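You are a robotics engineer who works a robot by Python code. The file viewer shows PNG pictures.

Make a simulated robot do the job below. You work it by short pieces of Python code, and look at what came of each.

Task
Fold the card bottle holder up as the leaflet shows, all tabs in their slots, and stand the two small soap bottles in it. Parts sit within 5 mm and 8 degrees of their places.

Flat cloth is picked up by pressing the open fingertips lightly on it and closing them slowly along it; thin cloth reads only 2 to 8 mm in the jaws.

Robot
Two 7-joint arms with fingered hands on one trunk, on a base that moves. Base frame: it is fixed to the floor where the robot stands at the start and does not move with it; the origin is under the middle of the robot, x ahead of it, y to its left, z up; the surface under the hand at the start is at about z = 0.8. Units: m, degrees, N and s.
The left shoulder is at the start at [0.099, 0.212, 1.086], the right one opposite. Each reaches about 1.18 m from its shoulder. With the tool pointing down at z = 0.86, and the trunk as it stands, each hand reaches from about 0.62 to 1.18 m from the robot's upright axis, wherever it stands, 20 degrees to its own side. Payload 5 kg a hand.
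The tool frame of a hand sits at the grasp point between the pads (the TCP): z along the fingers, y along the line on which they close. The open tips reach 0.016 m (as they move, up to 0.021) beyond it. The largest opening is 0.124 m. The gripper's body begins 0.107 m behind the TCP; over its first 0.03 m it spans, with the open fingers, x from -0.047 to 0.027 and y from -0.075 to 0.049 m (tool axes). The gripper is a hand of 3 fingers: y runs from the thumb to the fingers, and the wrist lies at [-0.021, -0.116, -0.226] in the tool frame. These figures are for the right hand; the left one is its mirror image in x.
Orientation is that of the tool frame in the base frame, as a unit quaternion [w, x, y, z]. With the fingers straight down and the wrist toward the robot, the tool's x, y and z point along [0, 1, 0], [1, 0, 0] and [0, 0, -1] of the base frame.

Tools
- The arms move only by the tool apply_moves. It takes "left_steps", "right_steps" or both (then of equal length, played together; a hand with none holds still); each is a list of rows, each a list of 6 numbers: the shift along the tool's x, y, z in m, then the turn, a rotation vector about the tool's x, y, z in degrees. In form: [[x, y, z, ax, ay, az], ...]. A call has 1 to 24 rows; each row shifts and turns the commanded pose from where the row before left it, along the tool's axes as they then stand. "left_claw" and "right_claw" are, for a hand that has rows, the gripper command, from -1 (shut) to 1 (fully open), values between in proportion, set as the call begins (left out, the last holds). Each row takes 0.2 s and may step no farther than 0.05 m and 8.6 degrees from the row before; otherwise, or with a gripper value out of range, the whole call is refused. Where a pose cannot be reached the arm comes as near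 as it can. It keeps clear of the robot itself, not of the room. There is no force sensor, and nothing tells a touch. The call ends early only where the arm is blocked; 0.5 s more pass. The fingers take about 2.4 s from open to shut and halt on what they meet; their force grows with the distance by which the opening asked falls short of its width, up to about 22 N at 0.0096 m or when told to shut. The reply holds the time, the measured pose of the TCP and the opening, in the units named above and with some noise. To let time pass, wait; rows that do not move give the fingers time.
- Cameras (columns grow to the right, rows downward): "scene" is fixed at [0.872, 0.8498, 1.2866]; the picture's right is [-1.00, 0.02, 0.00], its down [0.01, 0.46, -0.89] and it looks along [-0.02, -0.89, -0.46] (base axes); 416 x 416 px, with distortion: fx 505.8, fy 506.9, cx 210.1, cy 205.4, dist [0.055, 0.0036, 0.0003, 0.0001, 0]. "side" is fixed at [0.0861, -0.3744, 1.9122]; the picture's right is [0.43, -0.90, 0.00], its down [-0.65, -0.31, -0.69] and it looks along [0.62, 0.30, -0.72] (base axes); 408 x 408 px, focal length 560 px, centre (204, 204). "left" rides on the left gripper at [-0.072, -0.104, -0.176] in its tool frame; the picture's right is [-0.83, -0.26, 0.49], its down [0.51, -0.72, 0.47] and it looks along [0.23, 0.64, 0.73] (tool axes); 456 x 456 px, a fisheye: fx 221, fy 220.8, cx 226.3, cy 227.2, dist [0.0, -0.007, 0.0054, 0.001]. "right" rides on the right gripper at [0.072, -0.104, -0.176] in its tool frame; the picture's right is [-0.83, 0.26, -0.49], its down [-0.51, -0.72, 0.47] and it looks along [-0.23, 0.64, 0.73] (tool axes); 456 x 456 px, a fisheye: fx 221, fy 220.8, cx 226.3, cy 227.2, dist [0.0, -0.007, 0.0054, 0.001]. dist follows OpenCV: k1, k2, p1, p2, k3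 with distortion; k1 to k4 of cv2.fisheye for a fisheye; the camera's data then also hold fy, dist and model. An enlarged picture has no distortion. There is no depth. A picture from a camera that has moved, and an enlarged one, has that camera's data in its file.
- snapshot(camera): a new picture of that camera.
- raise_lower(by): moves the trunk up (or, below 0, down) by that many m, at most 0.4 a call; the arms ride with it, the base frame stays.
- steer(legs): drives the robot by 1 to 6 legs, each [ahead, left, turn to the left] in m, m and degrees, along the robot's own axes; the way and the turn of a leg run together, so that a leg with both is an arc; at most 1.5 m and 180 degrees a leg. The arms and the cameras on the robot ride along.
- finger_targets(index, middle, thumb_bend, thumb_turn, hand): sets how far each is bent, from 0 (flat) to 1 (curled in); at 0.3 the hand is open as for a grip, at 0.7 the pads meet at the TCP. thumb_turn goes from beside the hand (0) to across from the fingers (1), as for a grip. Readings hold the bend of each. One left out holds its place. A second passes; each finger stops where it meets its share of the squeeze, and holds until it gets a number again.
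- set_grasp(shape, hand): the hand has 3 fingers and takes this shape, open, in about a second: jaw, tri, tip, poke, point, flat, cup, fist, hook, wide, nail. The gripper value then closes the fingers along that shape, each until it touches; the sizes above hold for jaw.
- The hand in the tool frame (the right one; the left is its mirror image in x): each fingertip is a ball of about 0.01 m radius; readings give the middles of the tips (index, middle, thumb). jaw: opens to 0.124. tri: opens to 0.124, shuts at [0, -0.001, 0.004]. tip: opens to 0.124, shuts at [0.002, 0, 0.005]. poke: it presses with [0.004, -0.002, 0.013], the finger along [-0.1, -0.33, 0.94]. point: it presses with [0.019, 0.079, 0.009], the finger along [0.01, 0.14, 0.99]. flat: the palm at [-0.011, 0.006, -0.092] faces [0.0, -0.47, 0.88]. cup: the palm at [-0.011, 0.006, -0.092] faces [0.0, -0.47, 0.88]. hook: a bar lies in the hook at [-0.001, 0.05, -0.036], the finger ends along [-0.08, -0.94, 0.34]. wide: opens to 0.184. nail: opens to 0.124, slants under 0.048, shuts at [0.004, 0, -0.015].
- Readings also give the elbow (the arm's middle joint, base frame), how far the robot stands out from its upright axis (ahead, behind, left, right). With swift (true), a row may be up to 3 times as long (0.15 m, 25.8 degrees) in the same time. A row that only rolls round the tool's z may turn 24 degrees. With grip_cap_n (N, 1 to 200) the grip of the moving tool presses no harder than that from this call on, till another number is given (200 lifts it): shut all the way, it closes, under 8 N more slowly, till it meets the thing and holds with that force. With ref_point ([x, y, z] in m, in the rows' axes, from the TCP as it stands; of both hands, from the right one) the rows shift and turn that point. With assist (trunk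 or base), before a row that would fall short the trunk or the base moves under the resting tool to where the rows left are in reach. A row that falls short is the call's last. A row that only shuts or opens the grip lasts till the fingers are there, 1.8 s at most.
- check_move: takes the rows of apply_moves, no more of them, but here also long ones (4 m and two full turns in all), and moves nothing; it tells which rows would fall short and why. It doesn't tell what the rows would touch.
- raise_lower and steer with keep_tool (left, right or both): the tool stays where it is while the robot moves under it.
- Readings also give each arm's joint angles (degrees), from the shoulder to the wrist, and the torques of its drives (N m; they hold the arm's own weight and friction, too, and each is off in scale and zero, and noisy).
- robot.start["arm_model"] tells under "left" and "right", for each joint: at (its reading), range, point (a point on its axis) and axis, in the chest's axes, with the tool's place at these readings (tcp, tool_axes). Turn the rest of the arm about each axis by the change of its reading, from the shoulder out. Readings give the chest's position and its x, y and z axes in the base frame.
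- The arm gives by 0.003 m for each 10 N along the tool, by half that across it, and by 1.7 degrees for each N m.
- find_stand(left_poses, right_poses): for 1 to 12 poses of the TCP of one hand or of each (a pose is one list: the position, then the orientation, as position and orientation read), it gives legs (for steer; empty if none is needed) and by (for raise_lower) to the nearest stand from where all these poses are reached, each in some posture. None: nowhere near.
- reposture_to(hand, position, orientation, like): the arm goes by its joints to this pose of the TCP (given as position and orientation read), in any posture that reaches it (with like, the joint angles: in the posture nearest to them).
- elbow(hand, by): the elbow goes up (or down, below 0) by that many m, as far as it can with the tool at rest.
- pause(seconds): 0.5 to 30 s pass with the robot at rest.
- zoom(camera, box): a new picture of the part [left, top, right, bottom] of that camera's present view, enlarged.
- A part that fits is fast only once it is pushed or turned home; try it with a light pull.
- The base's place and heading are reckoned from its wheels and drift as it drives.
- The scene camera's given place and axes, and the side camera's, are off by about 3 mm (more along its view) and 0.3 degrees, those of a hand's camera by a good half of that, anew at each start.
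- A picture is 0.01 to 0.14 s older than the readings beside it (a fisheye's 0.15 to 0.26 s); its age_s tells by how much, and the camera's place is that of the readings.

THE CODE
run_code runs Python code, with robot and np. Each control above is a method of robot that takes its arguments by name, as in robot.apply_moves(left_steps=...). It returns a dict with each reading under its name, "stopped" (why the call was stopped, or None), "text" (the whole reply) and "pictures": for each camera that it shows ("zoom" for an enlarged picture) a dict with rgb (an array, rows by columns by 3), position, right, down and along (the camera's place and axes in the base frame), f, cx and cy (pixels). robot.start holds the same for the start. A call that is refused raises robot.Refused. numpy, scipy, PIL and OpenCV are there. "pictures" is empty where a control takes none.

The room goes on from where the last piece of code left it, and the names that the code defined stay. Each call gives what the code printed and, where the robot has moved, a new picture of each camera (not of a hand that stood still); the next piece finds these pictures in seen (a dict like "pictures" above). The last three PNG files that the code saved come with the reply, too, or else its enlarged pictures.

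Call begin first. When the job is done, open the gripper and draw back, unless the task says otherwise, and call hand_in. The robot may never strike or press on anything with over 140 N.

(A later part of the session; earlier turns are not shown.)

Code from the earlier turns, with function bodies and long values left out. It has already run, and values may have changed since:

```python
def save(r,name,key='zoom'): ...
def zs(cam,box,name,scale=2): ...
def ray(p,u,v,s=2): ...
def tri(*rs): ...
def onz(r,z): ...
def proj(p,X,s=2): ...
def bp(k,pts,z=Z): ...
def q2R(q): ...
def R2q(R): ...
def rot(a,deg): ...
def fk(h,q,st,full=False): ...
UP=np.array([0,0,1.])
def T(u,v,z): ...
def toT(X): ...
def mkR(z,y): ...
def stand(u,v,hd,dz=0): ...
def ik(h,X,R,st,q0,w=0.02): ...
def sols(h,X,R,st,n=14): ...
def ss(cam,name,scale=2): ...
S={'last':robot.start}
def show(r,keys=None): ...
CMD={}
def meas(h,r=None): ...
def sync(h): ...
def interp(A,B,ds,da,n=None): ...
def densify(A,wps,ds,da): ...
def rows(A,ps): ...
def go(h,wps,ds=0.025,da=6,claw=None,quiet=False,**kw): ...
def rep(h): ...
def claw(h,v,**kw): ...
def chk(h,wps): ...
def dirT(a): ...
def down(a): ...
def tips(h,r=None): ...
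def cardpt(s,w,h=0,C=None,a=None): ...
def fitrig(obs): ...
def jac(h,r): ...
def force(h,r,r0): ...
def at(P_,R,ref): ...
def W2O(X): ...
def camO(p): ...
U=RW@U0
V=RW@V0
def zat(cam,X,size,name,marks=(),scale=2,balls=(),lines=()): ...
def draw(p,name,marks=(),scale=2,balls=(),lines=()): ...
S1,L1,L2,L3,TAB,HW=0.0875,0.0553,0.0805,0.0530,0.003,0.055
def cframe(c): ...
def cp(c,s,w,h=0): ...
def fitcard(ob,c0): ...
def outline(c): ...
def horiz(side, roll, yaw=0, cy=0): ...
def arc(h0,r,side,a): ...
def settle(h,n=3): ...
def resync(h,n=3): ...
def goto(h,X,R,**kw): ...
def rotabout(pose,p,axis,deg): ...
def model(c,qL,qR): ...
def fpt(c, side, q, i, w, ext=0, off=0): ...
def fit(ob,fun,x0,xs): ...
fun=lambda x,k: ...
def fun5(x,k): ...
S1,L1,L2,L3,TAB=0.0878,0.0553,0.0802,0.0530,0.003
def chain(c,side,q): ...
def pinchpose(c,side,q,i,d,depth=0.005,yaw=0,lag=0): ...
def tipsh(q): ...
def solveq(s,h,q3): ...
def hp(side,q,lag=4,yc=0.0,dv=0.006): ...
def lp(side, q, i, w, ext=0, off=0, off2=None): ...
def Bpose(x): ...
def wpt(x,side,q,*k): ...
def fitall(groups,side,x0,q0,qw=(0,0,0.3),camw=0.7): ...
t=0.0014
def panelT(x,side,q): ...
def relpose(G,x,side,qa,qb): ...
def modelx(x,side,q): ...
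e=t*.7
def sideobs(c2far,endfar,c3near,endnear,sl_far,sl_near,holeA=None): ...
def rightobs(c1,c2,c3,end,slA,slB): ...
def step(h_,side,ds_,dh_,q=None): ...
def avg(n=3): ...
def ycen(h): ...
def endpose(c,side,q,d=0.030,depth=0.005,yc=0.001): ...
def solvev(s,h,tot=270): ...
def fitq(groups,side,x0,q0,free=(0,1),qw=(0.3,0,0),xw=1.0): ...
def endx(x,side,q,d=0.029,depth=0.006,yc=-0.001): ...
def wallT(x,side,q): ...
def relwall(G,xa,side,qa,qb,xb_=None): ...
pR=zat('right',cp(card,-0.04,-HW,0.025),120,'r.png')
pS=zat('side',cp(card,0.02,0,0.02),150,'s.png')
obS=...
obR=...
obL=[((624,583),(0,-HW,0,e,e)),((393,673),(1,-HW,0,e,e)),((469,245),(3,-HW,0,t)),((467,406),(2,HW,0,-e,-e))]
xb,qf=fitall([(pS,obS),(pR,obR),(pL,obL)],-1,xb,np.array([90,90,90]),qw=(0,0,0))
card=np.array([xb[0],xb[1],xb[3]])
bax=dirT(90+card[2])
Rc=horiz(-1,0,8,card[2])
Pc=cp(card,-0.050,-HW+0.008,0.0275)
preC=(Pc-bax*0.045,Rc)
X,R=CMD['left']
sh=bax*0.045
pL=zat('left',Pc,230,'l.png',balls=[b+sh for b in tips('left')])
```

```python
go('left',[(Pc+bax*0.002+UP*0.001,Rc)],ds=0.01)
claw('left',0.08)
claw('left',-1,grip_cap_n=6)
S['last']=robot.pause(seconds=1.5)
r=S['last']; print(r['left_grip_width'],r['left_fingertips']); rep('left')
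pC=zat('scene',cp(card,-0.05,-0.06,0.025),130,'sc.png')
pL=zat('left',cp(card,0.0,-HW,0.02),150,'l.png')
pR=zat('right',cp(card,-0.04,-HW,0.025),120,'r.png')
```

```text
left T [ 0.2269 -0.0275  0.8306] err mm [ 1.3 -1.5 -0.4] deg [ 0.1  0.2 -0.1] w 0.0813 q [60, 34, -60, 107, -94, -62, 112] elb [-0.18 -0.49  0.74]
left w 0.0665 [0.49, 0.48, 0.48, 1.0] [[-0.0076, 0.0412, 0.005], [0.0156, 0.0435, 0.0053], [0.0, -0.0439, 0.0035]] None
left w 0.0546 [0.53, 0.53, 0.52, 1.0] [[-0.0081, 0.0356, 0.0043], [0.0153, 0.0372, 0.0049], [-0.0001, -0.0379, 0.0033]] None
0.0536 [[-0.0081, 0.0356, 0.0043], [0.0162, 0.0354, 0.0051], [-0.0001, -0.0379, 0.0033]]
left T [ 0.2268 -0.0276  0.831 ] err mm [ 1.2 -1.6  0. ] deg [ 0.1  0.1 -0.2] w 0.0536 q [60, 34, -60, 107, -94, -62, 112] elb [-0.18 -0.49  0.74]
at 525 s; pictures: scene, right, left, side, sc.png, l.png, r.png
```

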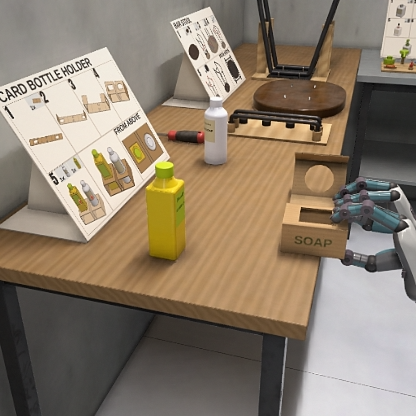

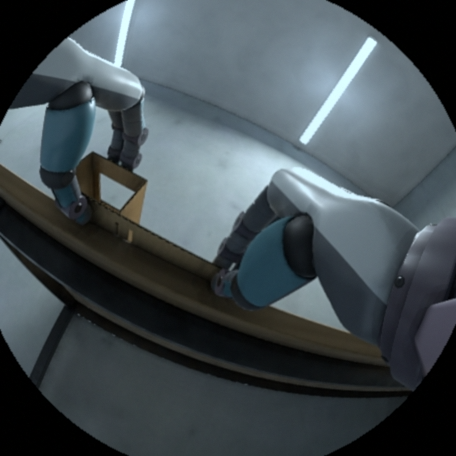

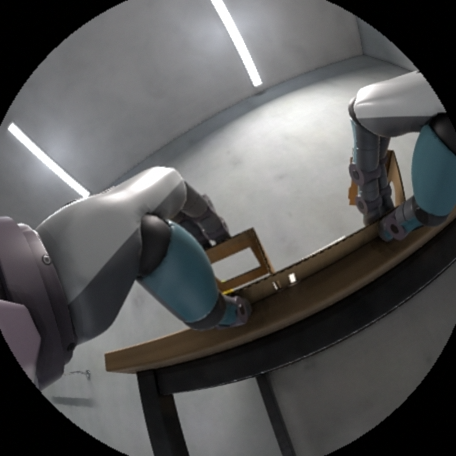

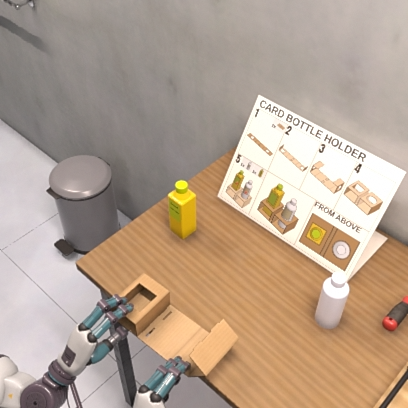

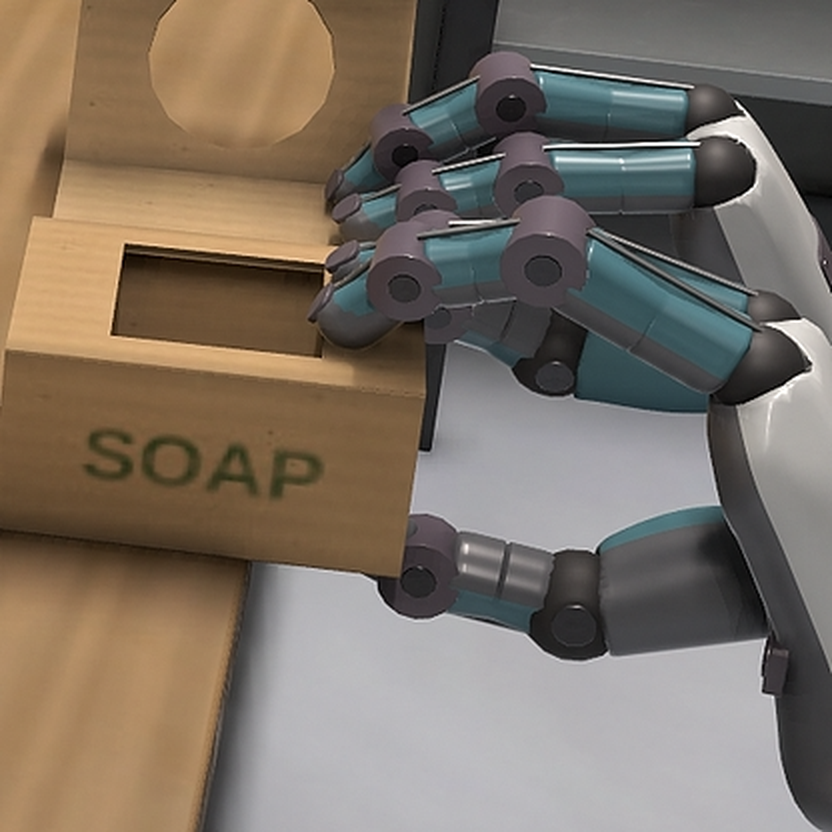

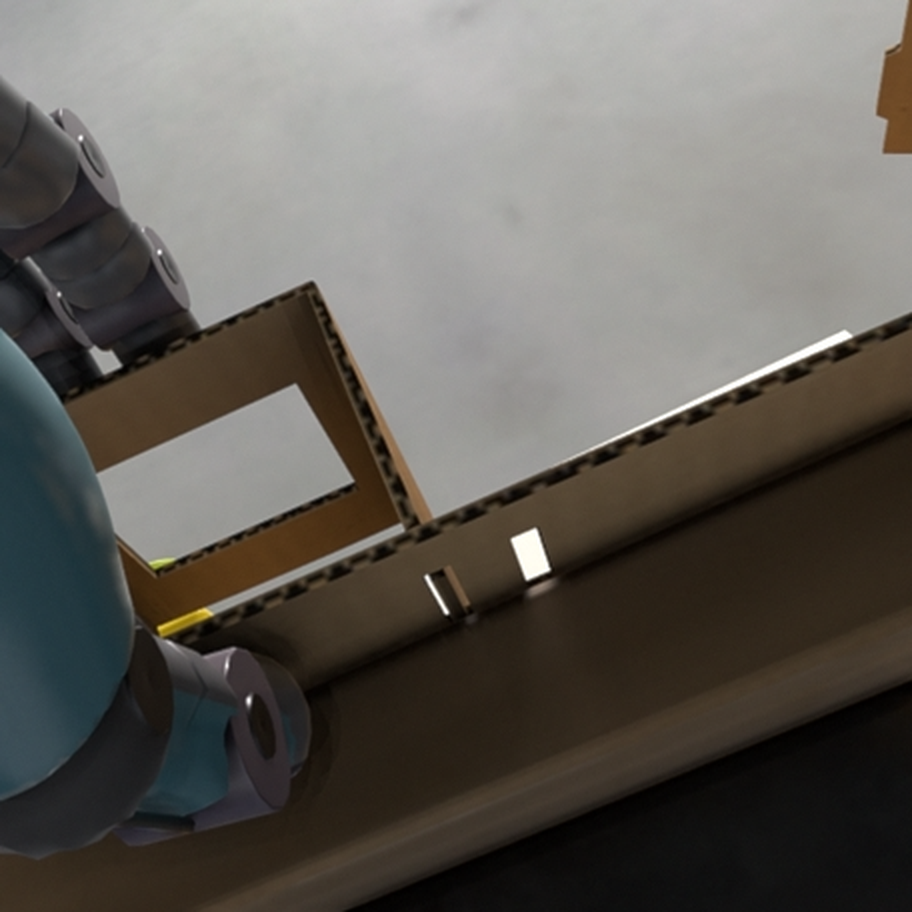

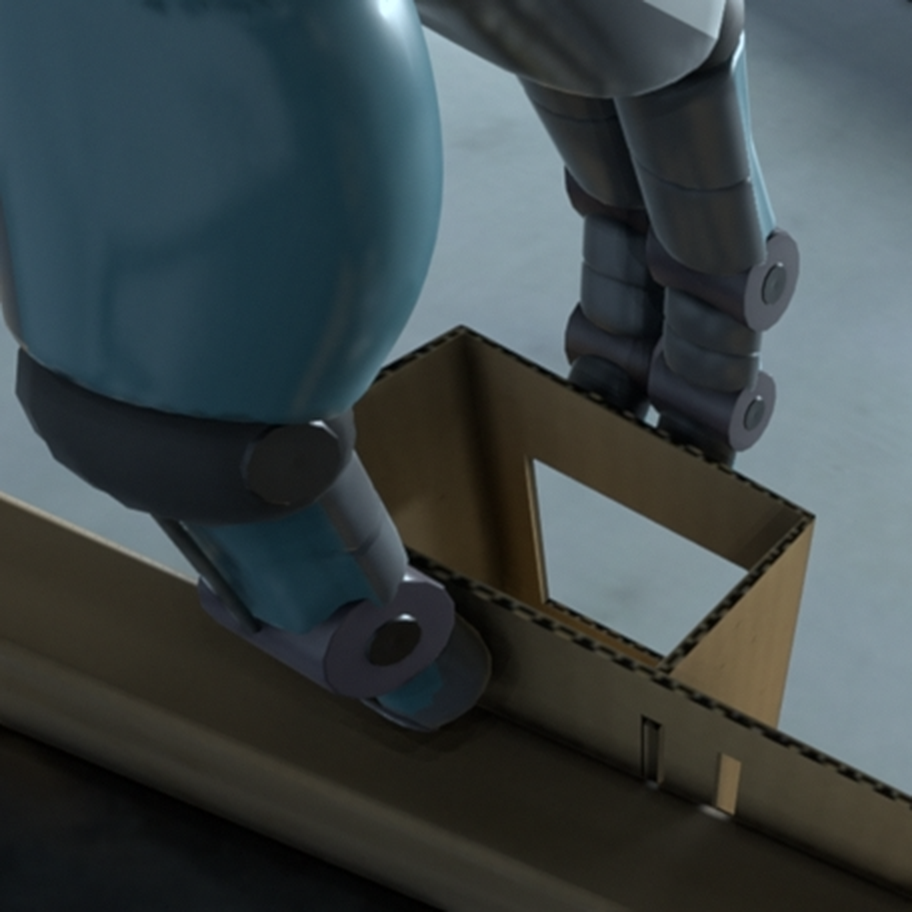

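```python
claw('left',-1,grip_cap_n=12)
robot.pause(seconds=0.5)
claw('right',-0.92); claw('right',-0.8); claw('right',-0.55)
resync('right',2)
X,R=CMD['right']
go('right',[(X-bax*0.045,R)],ds=0.01)
S['last']=robot.pause(seconds=0.5); rep('left')
pL=zat('left',cp(card,0.08,-HW,0.03),200,'l.png')
pS=zat('side',cp(card,0.05,0,0.02),170,'s.png')
pC=zat('scene',cp(card,0.02,-0.02,0.025),130,'sc.png')
```

```text
left w 0.0515 [0.53, 0.53, 0.53, 1.0] [[-0.0085, 0.0351, 0.0049], [0.0162, 0.0354, 0.0051], [0.0, -0.039, 0.0033]] None
right w 0.0052 [0.7, 0.7, 0.67, 1.0] [[0.0083, 0.01, 0.0051], [-0.0147, 0.0096, 0.0042], [-0.0002, -0.0127, 0.0033]] None
right w 0.0135 [0.67, 0.66, 0.65, 1.0] [[0.0096, 0.0152, 0.0052], [-0.0156, 0.0154, 0.0058], [-0.0005, -0.0169, 0.003]] None
right w 0.0259 [0.61, 0.61, 0.62, 1.0] [[0.0094, 0.0243, 0.0053], [-0.0153, 0.0227, 0.005], [0.0002, -0.025, 0.0039]] None
right T [ 0.389  -0.068   0.8029] err mm [-0.7  0.6 -0.2] deg [ 0.1 -0.1 -0.1] w 0.0259 q [38, 32, -34, 111, 63, 43, -46] elb [ 0.71 -0.65  0.7 ]
left T [ 0.2267 -0.0275  0.8309] err mm [ 1.1 -1.5 -0.1] deg [ 0. -0.  0.] w 0.0509 q [60, 34, -60, 107, -94, -62, 112] elb [-0.18 -0.49  0.74]
at 532 s; pictures: scene, right, left, side, l.png, s.png, sc.png
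```

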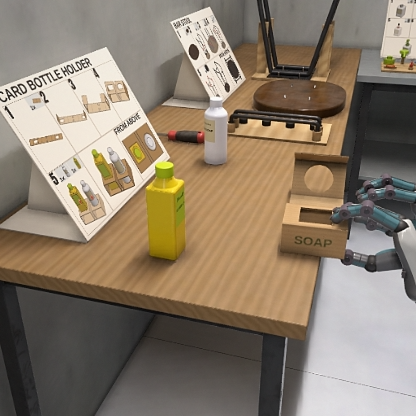

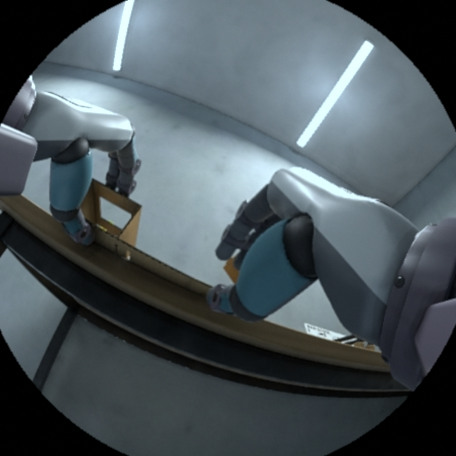

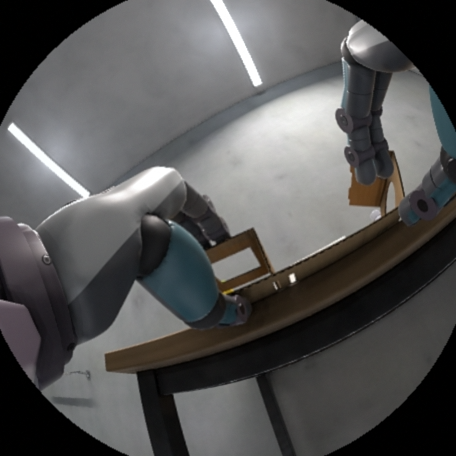

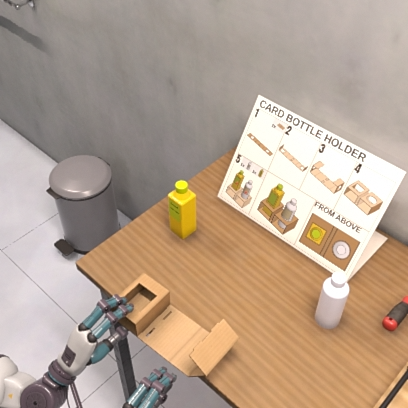

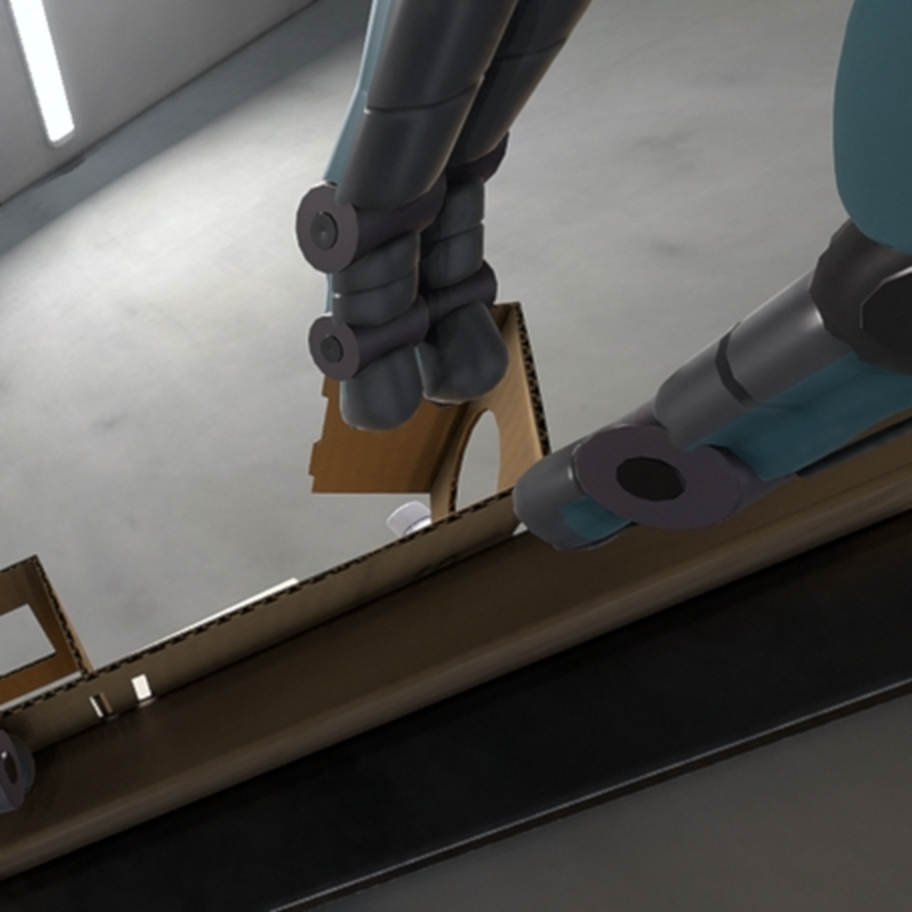

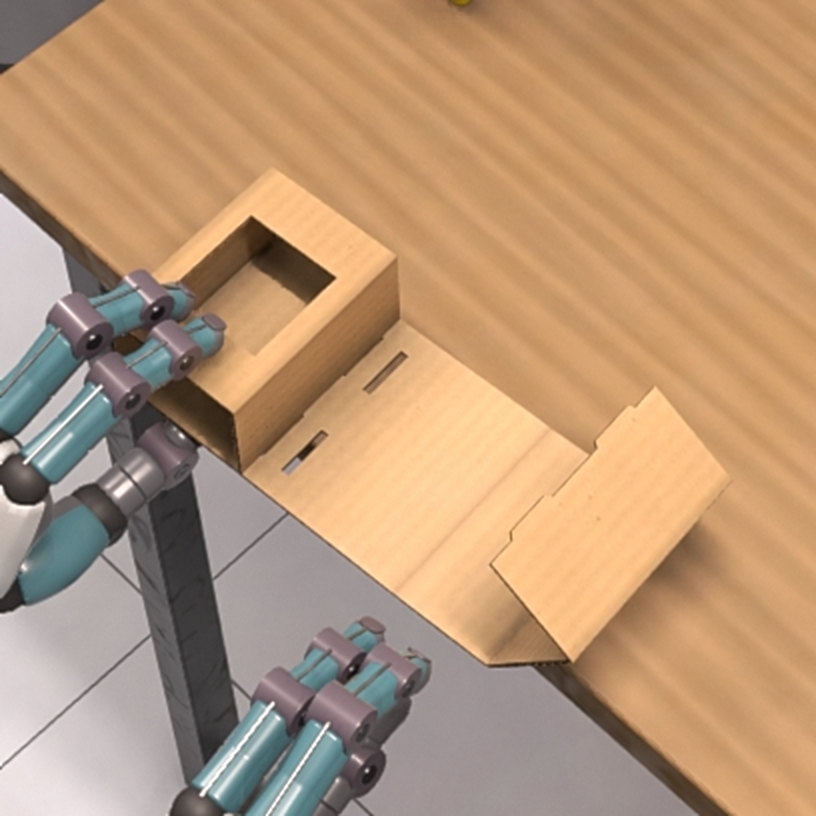

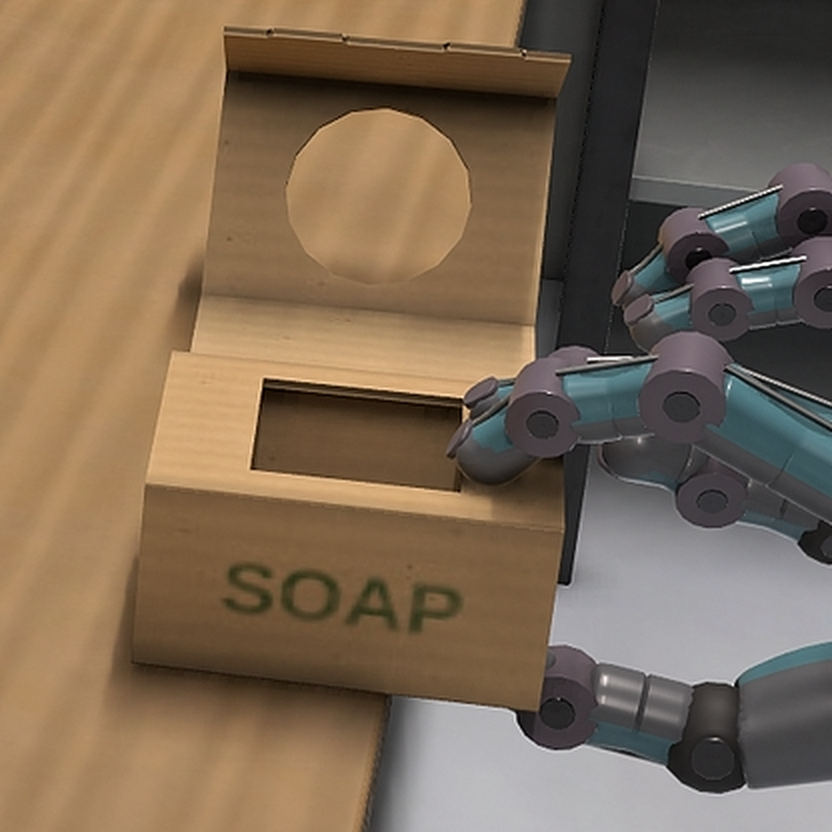

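```python
obS=[((488,665),(1,-HW,0,e,e)),((572,661),(2,-HW,0,e,e)),((732,481),(2,HW,0,e,e)),((492,565),(3,-HW,0,t)),((656,385),(3,HW,0,t)),((548,428),(-1,HW,0.0878,-t)),((408,356),(-1,0.0418,0.0102,-t)),((289,476),(-1,-0.0418,0.0102,-t)),((272,167),(-1,HW,-0.0875,-0.0563))]
obC=[((132,662),(-1,HW,-0.0888,t)),((540,710),(-1,-HW,-0.0888,t)),((146,484),(-1,HW,-0.0875,-0.0563)),((562,527),(-1,-HW,-0.0875,-0.0563)),((224,27),(3,HW,0,t)),((571,55),(3,-HW,0,t))]
obL=[((520,302),(2,-HW,0,e,e)),((312,491),(3,HW,0,-t)),((431,493),(2,HW,0,-e,-e)),((131,678),(-1,-0.0418,0.0058,t)),((146,673),(-1,-0.0418,0.0102,t))]
xb,qf=fitall([(pS,obS),(pC,obC),(pL,obL)],1,xb,np.array([1,52,92]),qw=(0,0,0))
card=np.array([xb[0],xb[1],xb[3]]); bax=dirT(90+card[2]); qR=list(qf)
def topx(x,side,q,d=0.040,depth=0.007,yc=-0.001,yaw=0):
    Rb=Bpose(x)[1]; R=Rb@np.column_stack([U,V,UP]).T@horiz(side,q[0]+q[1],yaw,0); P=wpt(x,side,q,2,-HW+depth,-(L2-d))
    return (P-R[:,1]*yc,R)
Gt=topx(xb,1,qf,yaw=8)
preT=(Gt[0]-bax*0.045,Gt[1])
print(toT(Gt[0]))
chk('right',[preT,Gt]+[topx(xb,1,q,yaw=8) for q in ([0,90,92],[0,130,92],[45,90,92],[80,90,92],[90,90,92])])
```

```text
base [0.2717 0.0213 0.8006] [ 4.  -0.1  0.3] q [ 1.8 52.3 90.9] tip [144.2  97.3] camoff [-1.1  0.4  0.3  1.2 -0.1  1.  -0.1 -0.3 -1.3]
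res [1.6 0.7 0.3 0.7 0.5 0.8 0.1 0.8 1.  1.  0.9 1.  1.1 0.6 0.6 0.8 0.6 0.1 0.8 0.5]
[ 0.4405 -0.0148  0.8346]
every row is in reach
right fingertips at the last pose, as now bent (base frame): [[0.601, -0.032, 0.831], [0.61, -0.01, 0.832], [0.603, -0.023, 0.88]]
at 532 s; pictures: scene, side
```

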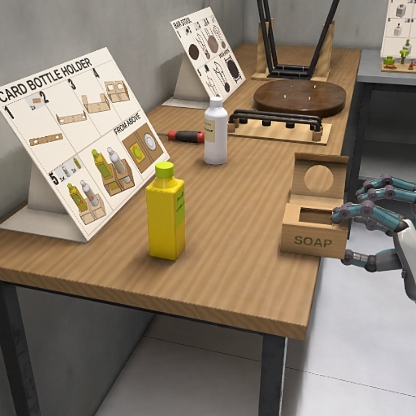

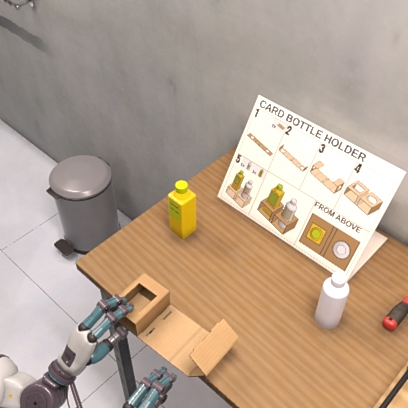

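```python
YW=-6
xb[4]=0; xb[5]=0; xb[2]=0.8012
Gt=topx(xb,1,qf,yaw=YW)
preT=(Gt[0]-bax*0.045,Gt[1])
r=chk('right',[preT,Gt]+[topx(xb,1,q,yaw=YW) for q in ([0,90,92],[0,130,92],[45,90,92],[80,90,92],[90,90,92])])
if 'every row is in reach' in r['text']:
    goto('right',*preT,ds=0.015,da=6)
    sh=bax*0.045
    pR=zat('right',Gt[0],200,'r.png',balls=[b+sh for b in tips('right')],lines=modelx(xb,1,qf))
    pL=zat('left',Gt[0],140,'l.png',balls=[b+sh for b in tips('right')],lines=modelx(xb,1,qf))
```

```text
every row is in reach
right fingertips at the last pose, as now bent (base frame): [[0.603, -0.031, 0.832], [0.607, -0.007, 0.833], [0.603, -0.022, 0.881]]
right T [ 0.4423 -0.0594  0.8364] err mm [-1.3  0.4  0.5] deg [ 0.2 -0.   0. ] w 0.0259 q [38, 44, -27, 117, 52, 20, -76] elb [ 0.8  -0.64  0.75]
at 536 s; pictures: scene, right, side, r.png, l.png
```

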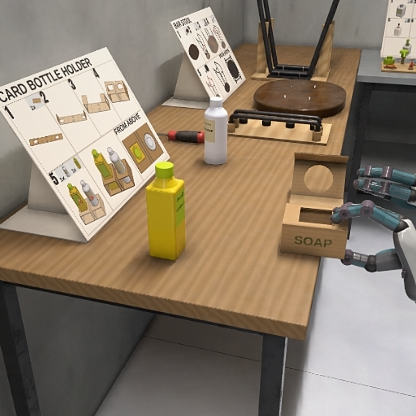

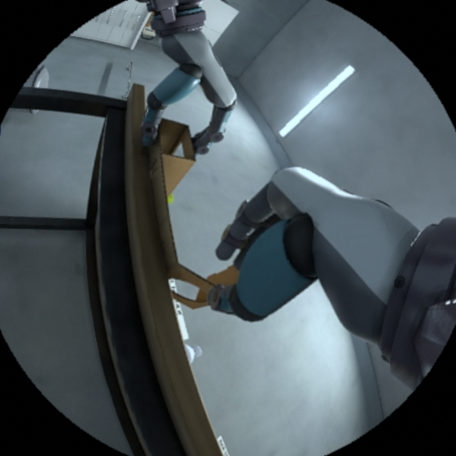

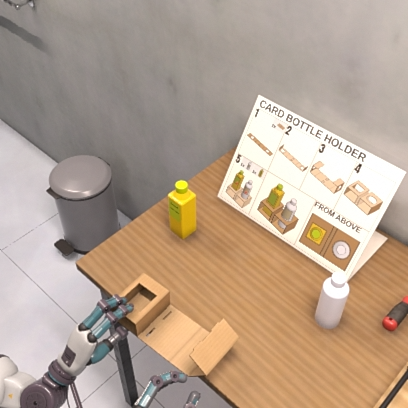

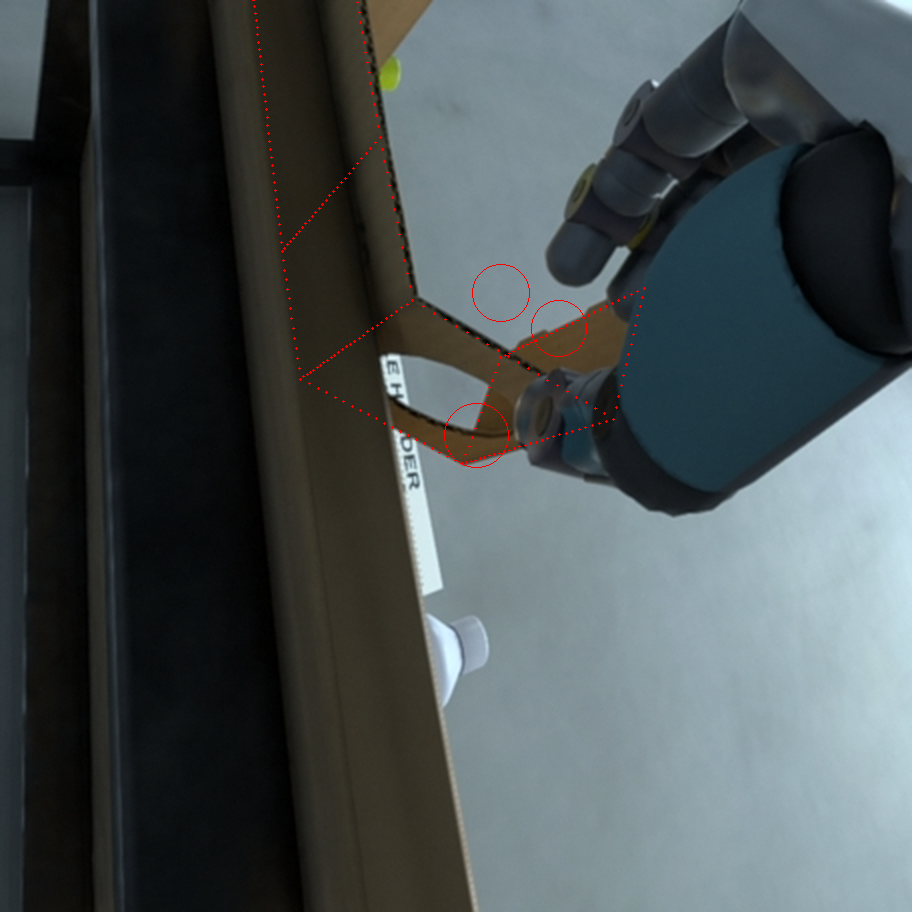

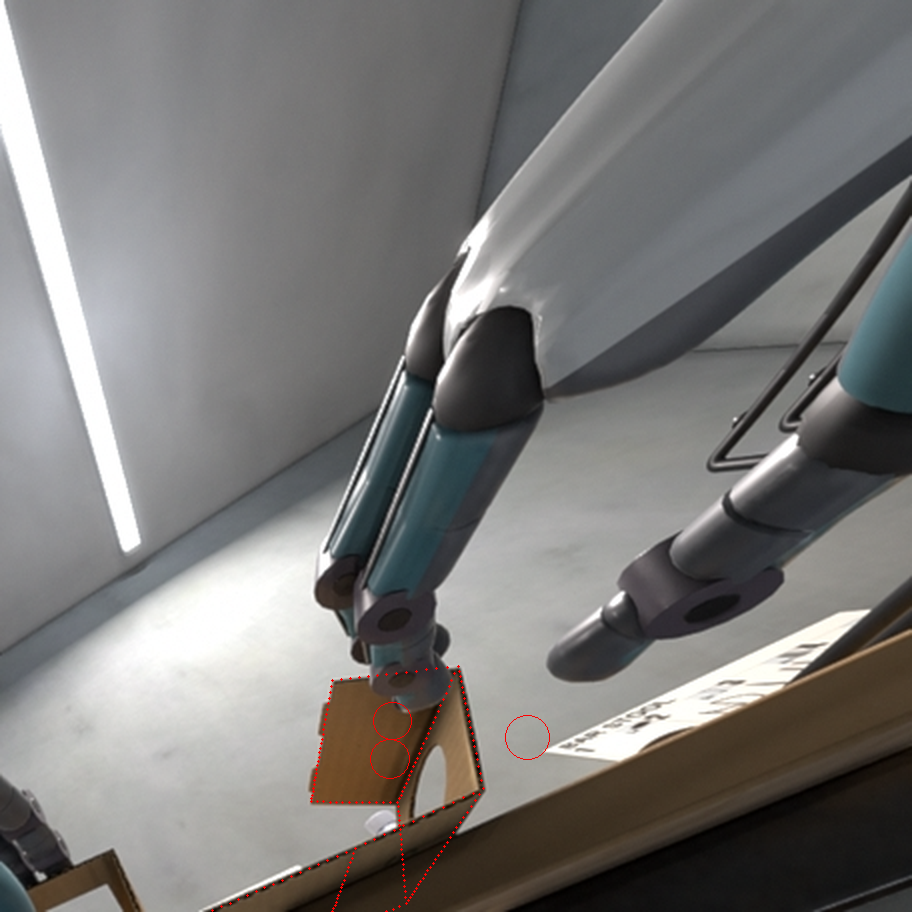

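```python
go('right',[Gt],ds=0.01)
claw('right',-0.8)
claw('right',-1,grip_cap_n=5)
robot.pause(seconds=1)
claw('right',-1,grip_cap_n=200)
print(ycen('right')); rep('right'); rep('left'); print(S['last']['left_grip_width'])
pR=zat('right',Gt[0],200,'r.png',lines=modelx(xb,1,qf))
pL=zat('left',Gt[0],140,'l.png',lines=modelx(xb,1,qf))
```

```text
right T [ 0.4398 -0.0135  0.8354] err mm [-0.6  1.4 -0.5] deg [ 0.2 -0.   0. ] w 0.0259 q [45, 43, -31, 112, 52, 21, -74] elb [ 0.79 -0.6   0.76]
right w 0.0133 [0.66, 0.66, 0.66, 1.0] [[0.0085, 0.0161, 0.0047], [-0.0152, 0.0168, 0.0059], [-0.0004, -0.0167, 0.0038]] None
right w 0.0005 [0.7, 0.7, 0.69, 1.0] [[0.0088, 0.0077, 0.0049], [-0.0155, 0.0095, 0.0049], [0.0003, -0.0111, 0.003]] None
right w 0.0 [0.71, 0.7, 0.7, 1.0] [[0.0074, 0.0062, 0.0047], [-0.0162, 0.0072, 0.0042], [0.0001, -0.0097, 0.0033]] None
-0.0011749999999999998
right T [ 0.4399 -0.0137  0.8353] err mm [-0.5  1.2 -0.6] deg [ 0.2 -0.   0. ] w 0.0 q [45, 43, -31, 112, 52, 21, -74] elb [ 0.79 -0.6   0.76]
left T [ 0.2266 -0.0275  0.831 ] err mm [ 1.  -1.5  0. ] deg [ 0.   0.3 -0.1] w 0.0515 q [60, 34, -60, 107, -94, -62, 112] elb [-0.18 -0.49  0.74]
0.0515
at 542 s; pictures: scene, right, left, side, r.png, l.png
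```

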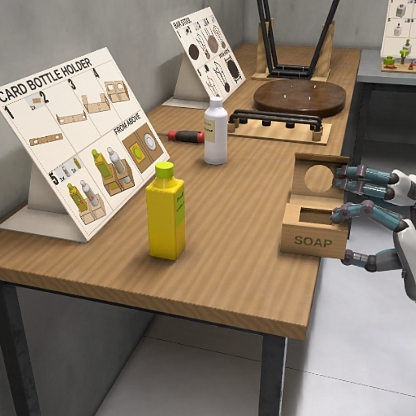

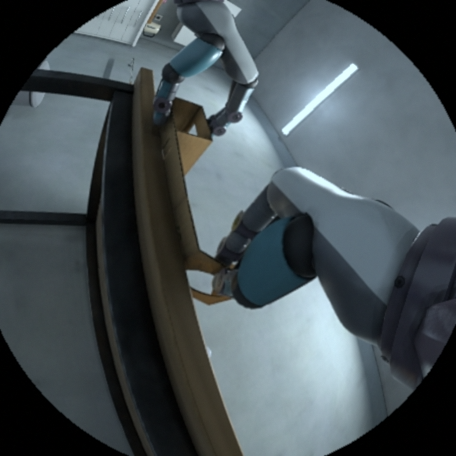

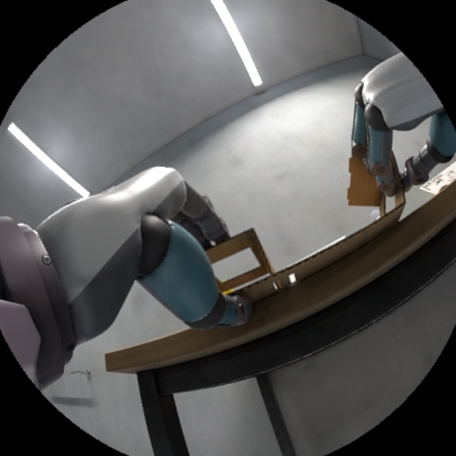

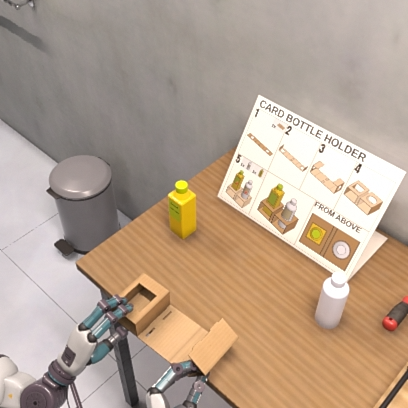

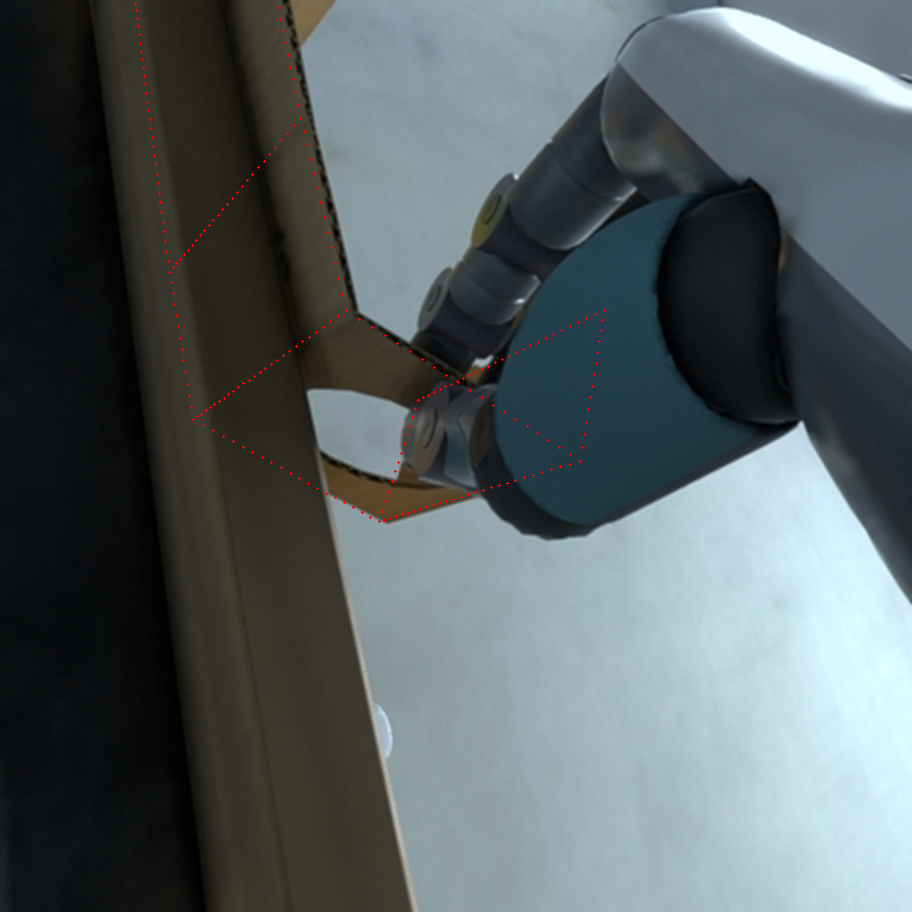

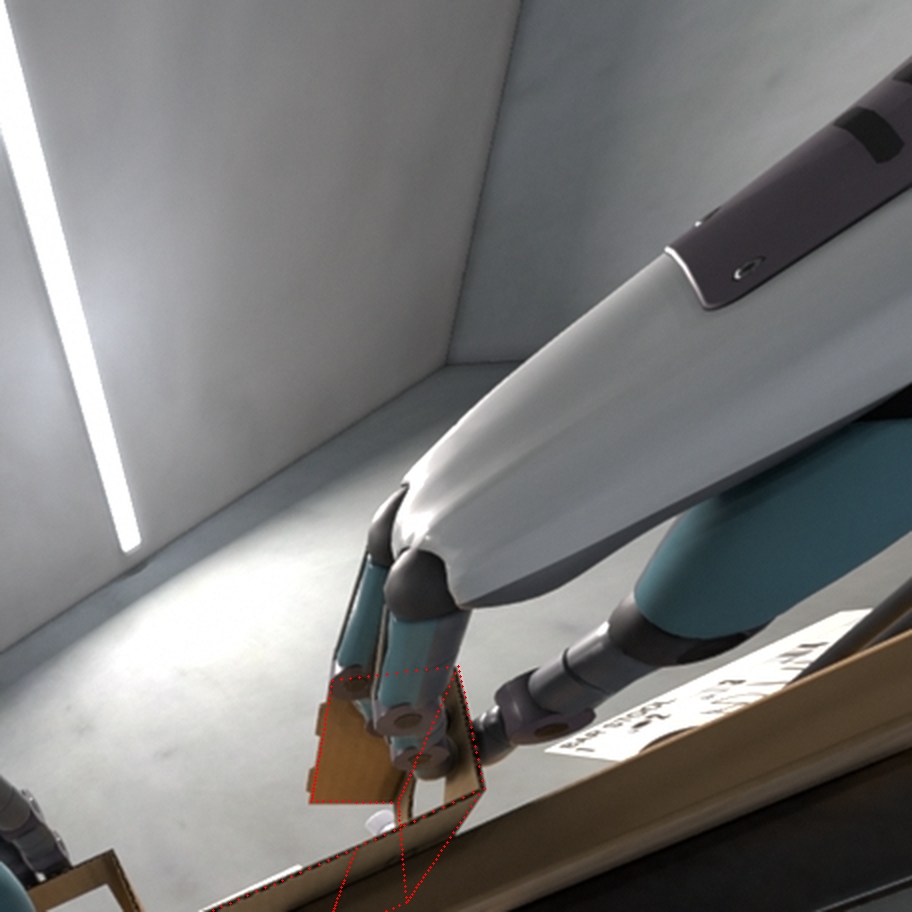

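```python
GT0=CMD['right']; qT0=np.array(qf); xT0=xb.copy()
def qpath(qa,qb,n): return [np.array(qa)+(np.array(qb)-np.array(qa))*a for a in np.linspace(0,1,n+1)[1:]]
qa=np.array([8,90,91]); qb=np.array([12,127,91])
path=qpath(qT0,qa,10)+qpath(qa,qb,10)
go('right',[relpose(GT0,xT0,1,qT0,q) for q in path],ds=0.005,da=4.5)
rep('left')
pL=zat('left',wpt(xT0,1,qb,2,-HW),200,'l.png',lines=modelx(xT0,1,qb))
pR=zat('right',meas('right')[0],230,'r.png',lines=modelx(xT0,1,qb))
```

```text
right T [ 0.3847 -0.0184  0.8393] err mm [-1.1  0.3  1.1] deg [-0.2 -0.4  0.1] w 0.0 q [66, 49, -45, 125, 28, -44, -103] elb [ 0.82 -0.5   0.83]
left T [ 0.2253 -0.0271  0.8295] err mm [-0.3 -1.1 -1.5] deg [-0.   0.2 -0.2] w 0.0513 q [60, 34, -60, 107, -94, -63, 112] elb [-0.18 -0.49  0.74]
at 546 s; pictures: scene, right, left, side, l.png, r.png
```

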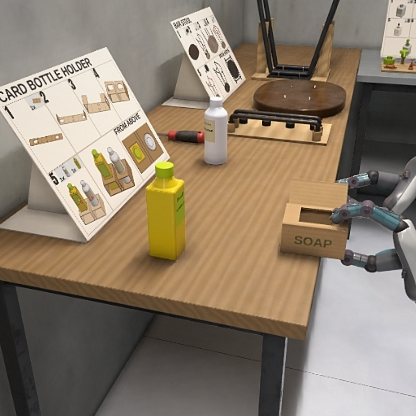

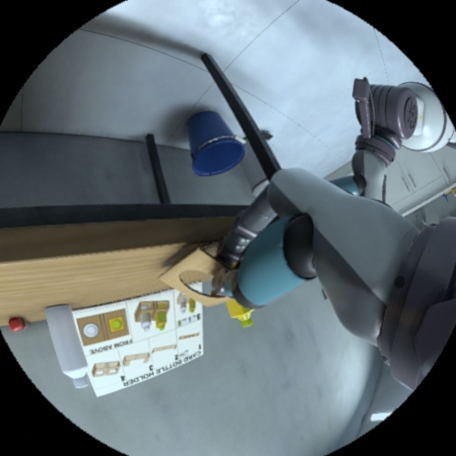

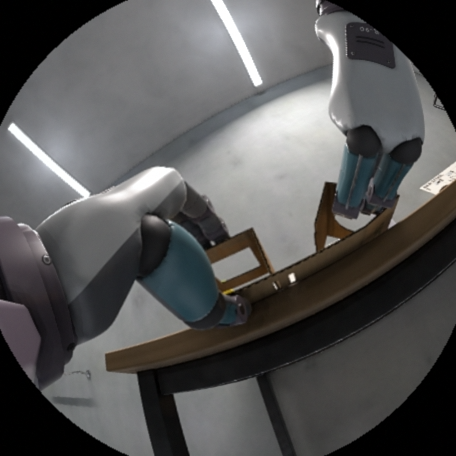

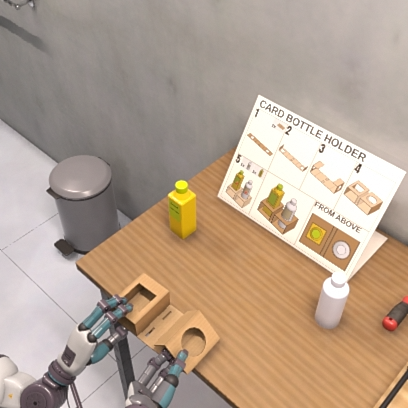

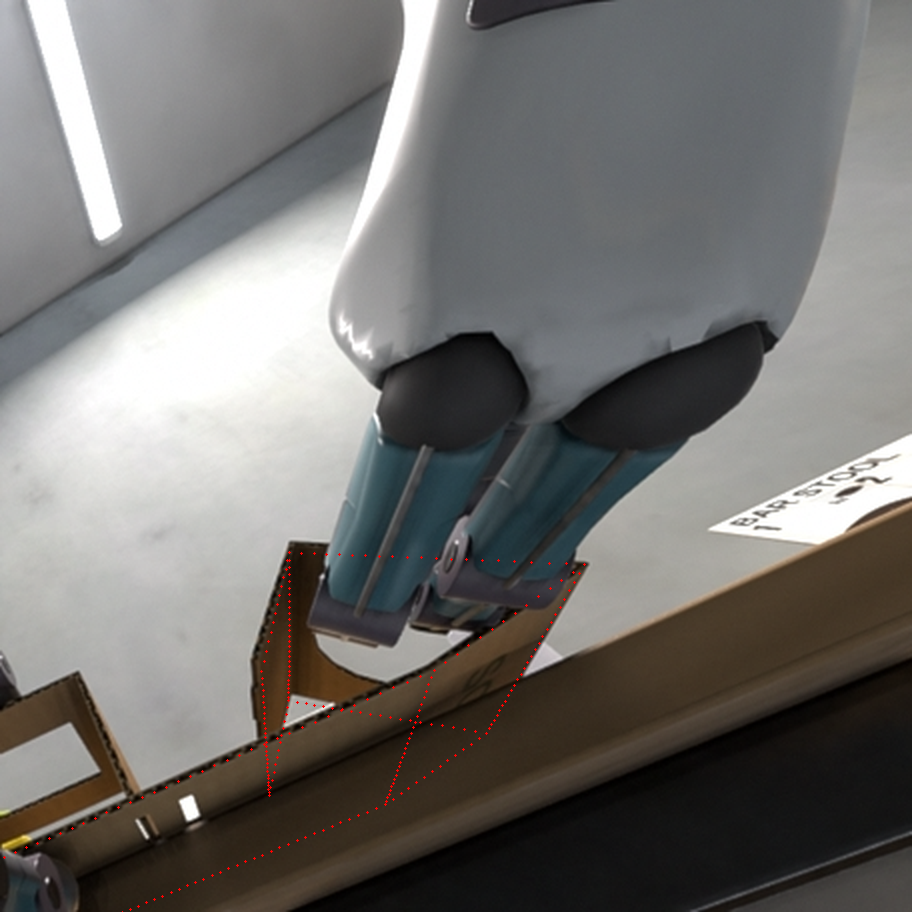

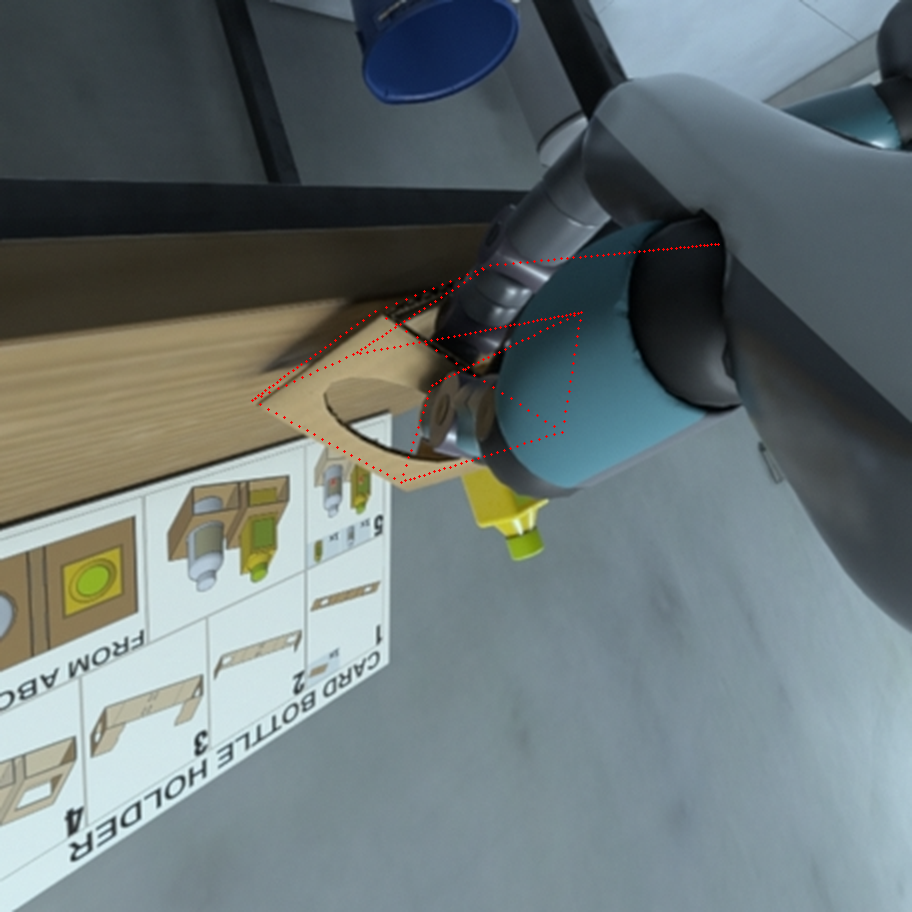

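```python
robot.pause(seconds=2)
qc=np.array([40,92,91]); qd=np.array([82,88,91])
path=qpath(qb,qc,8)+qpath(qc,qd,14)
print([tipsh(q).round(0).tolist() for q in path])
go('right',[relpose(GT0,xT0,1,qT0,q) for q in path],ds=0.005,da=4)
S['last']=robot.pause(seconds=0.5)
rep('left')
pL=zat('left',cp(card,0.03,-HW,0.03),150,'l.png')
pR=zat('right',cp(card,0.02,-0.02,0.03),200,'r.png')
pS=zat('side',cp(card,0.02,0,0.03),120,'s.png')
```

```text
[[45.0, 24.0], [44.0, 29.0], [43.0, 34.0], [42.0, 38.0], [40.0, 43.0], [39.0, 47.0], [37.0, 51.0], [36.0, 55.0], [33.0, 53.0], [30.0, 51.0], [27.0, 48.0], [25.0, 45.0], [23.0, 42.0], [20.0, 39.0], [18.0, 36.0], [16.0, 33.0], [14.0, 30.0], [13.0, 26.0], [11.0, 23.0], [10.0, 19.0], [9.0, 16.0], [8.0, 12.0]]
right T [ 0.3289 -0.024   0.8632] err mm [-1.9 -1.3  1.3] deg [-0.1 -0.   0. ] w 0.0 q [80, 40, -58, 127, 19, -75, -114] elb [ 0.76 -0.41  0.85]
left T [ 0.2253 -0.027   0.8296] err mm [-0.3 -1.  -1.4] deg [ 0.1 -0.1 -0. ] w 0.0532 q [60, 34, -61, 107, -94, -62, 113] elb [-0.19 -0.49  0.74]
at 553 s; pictures: scene, right, left, side, l.png, r.png, s.png
```

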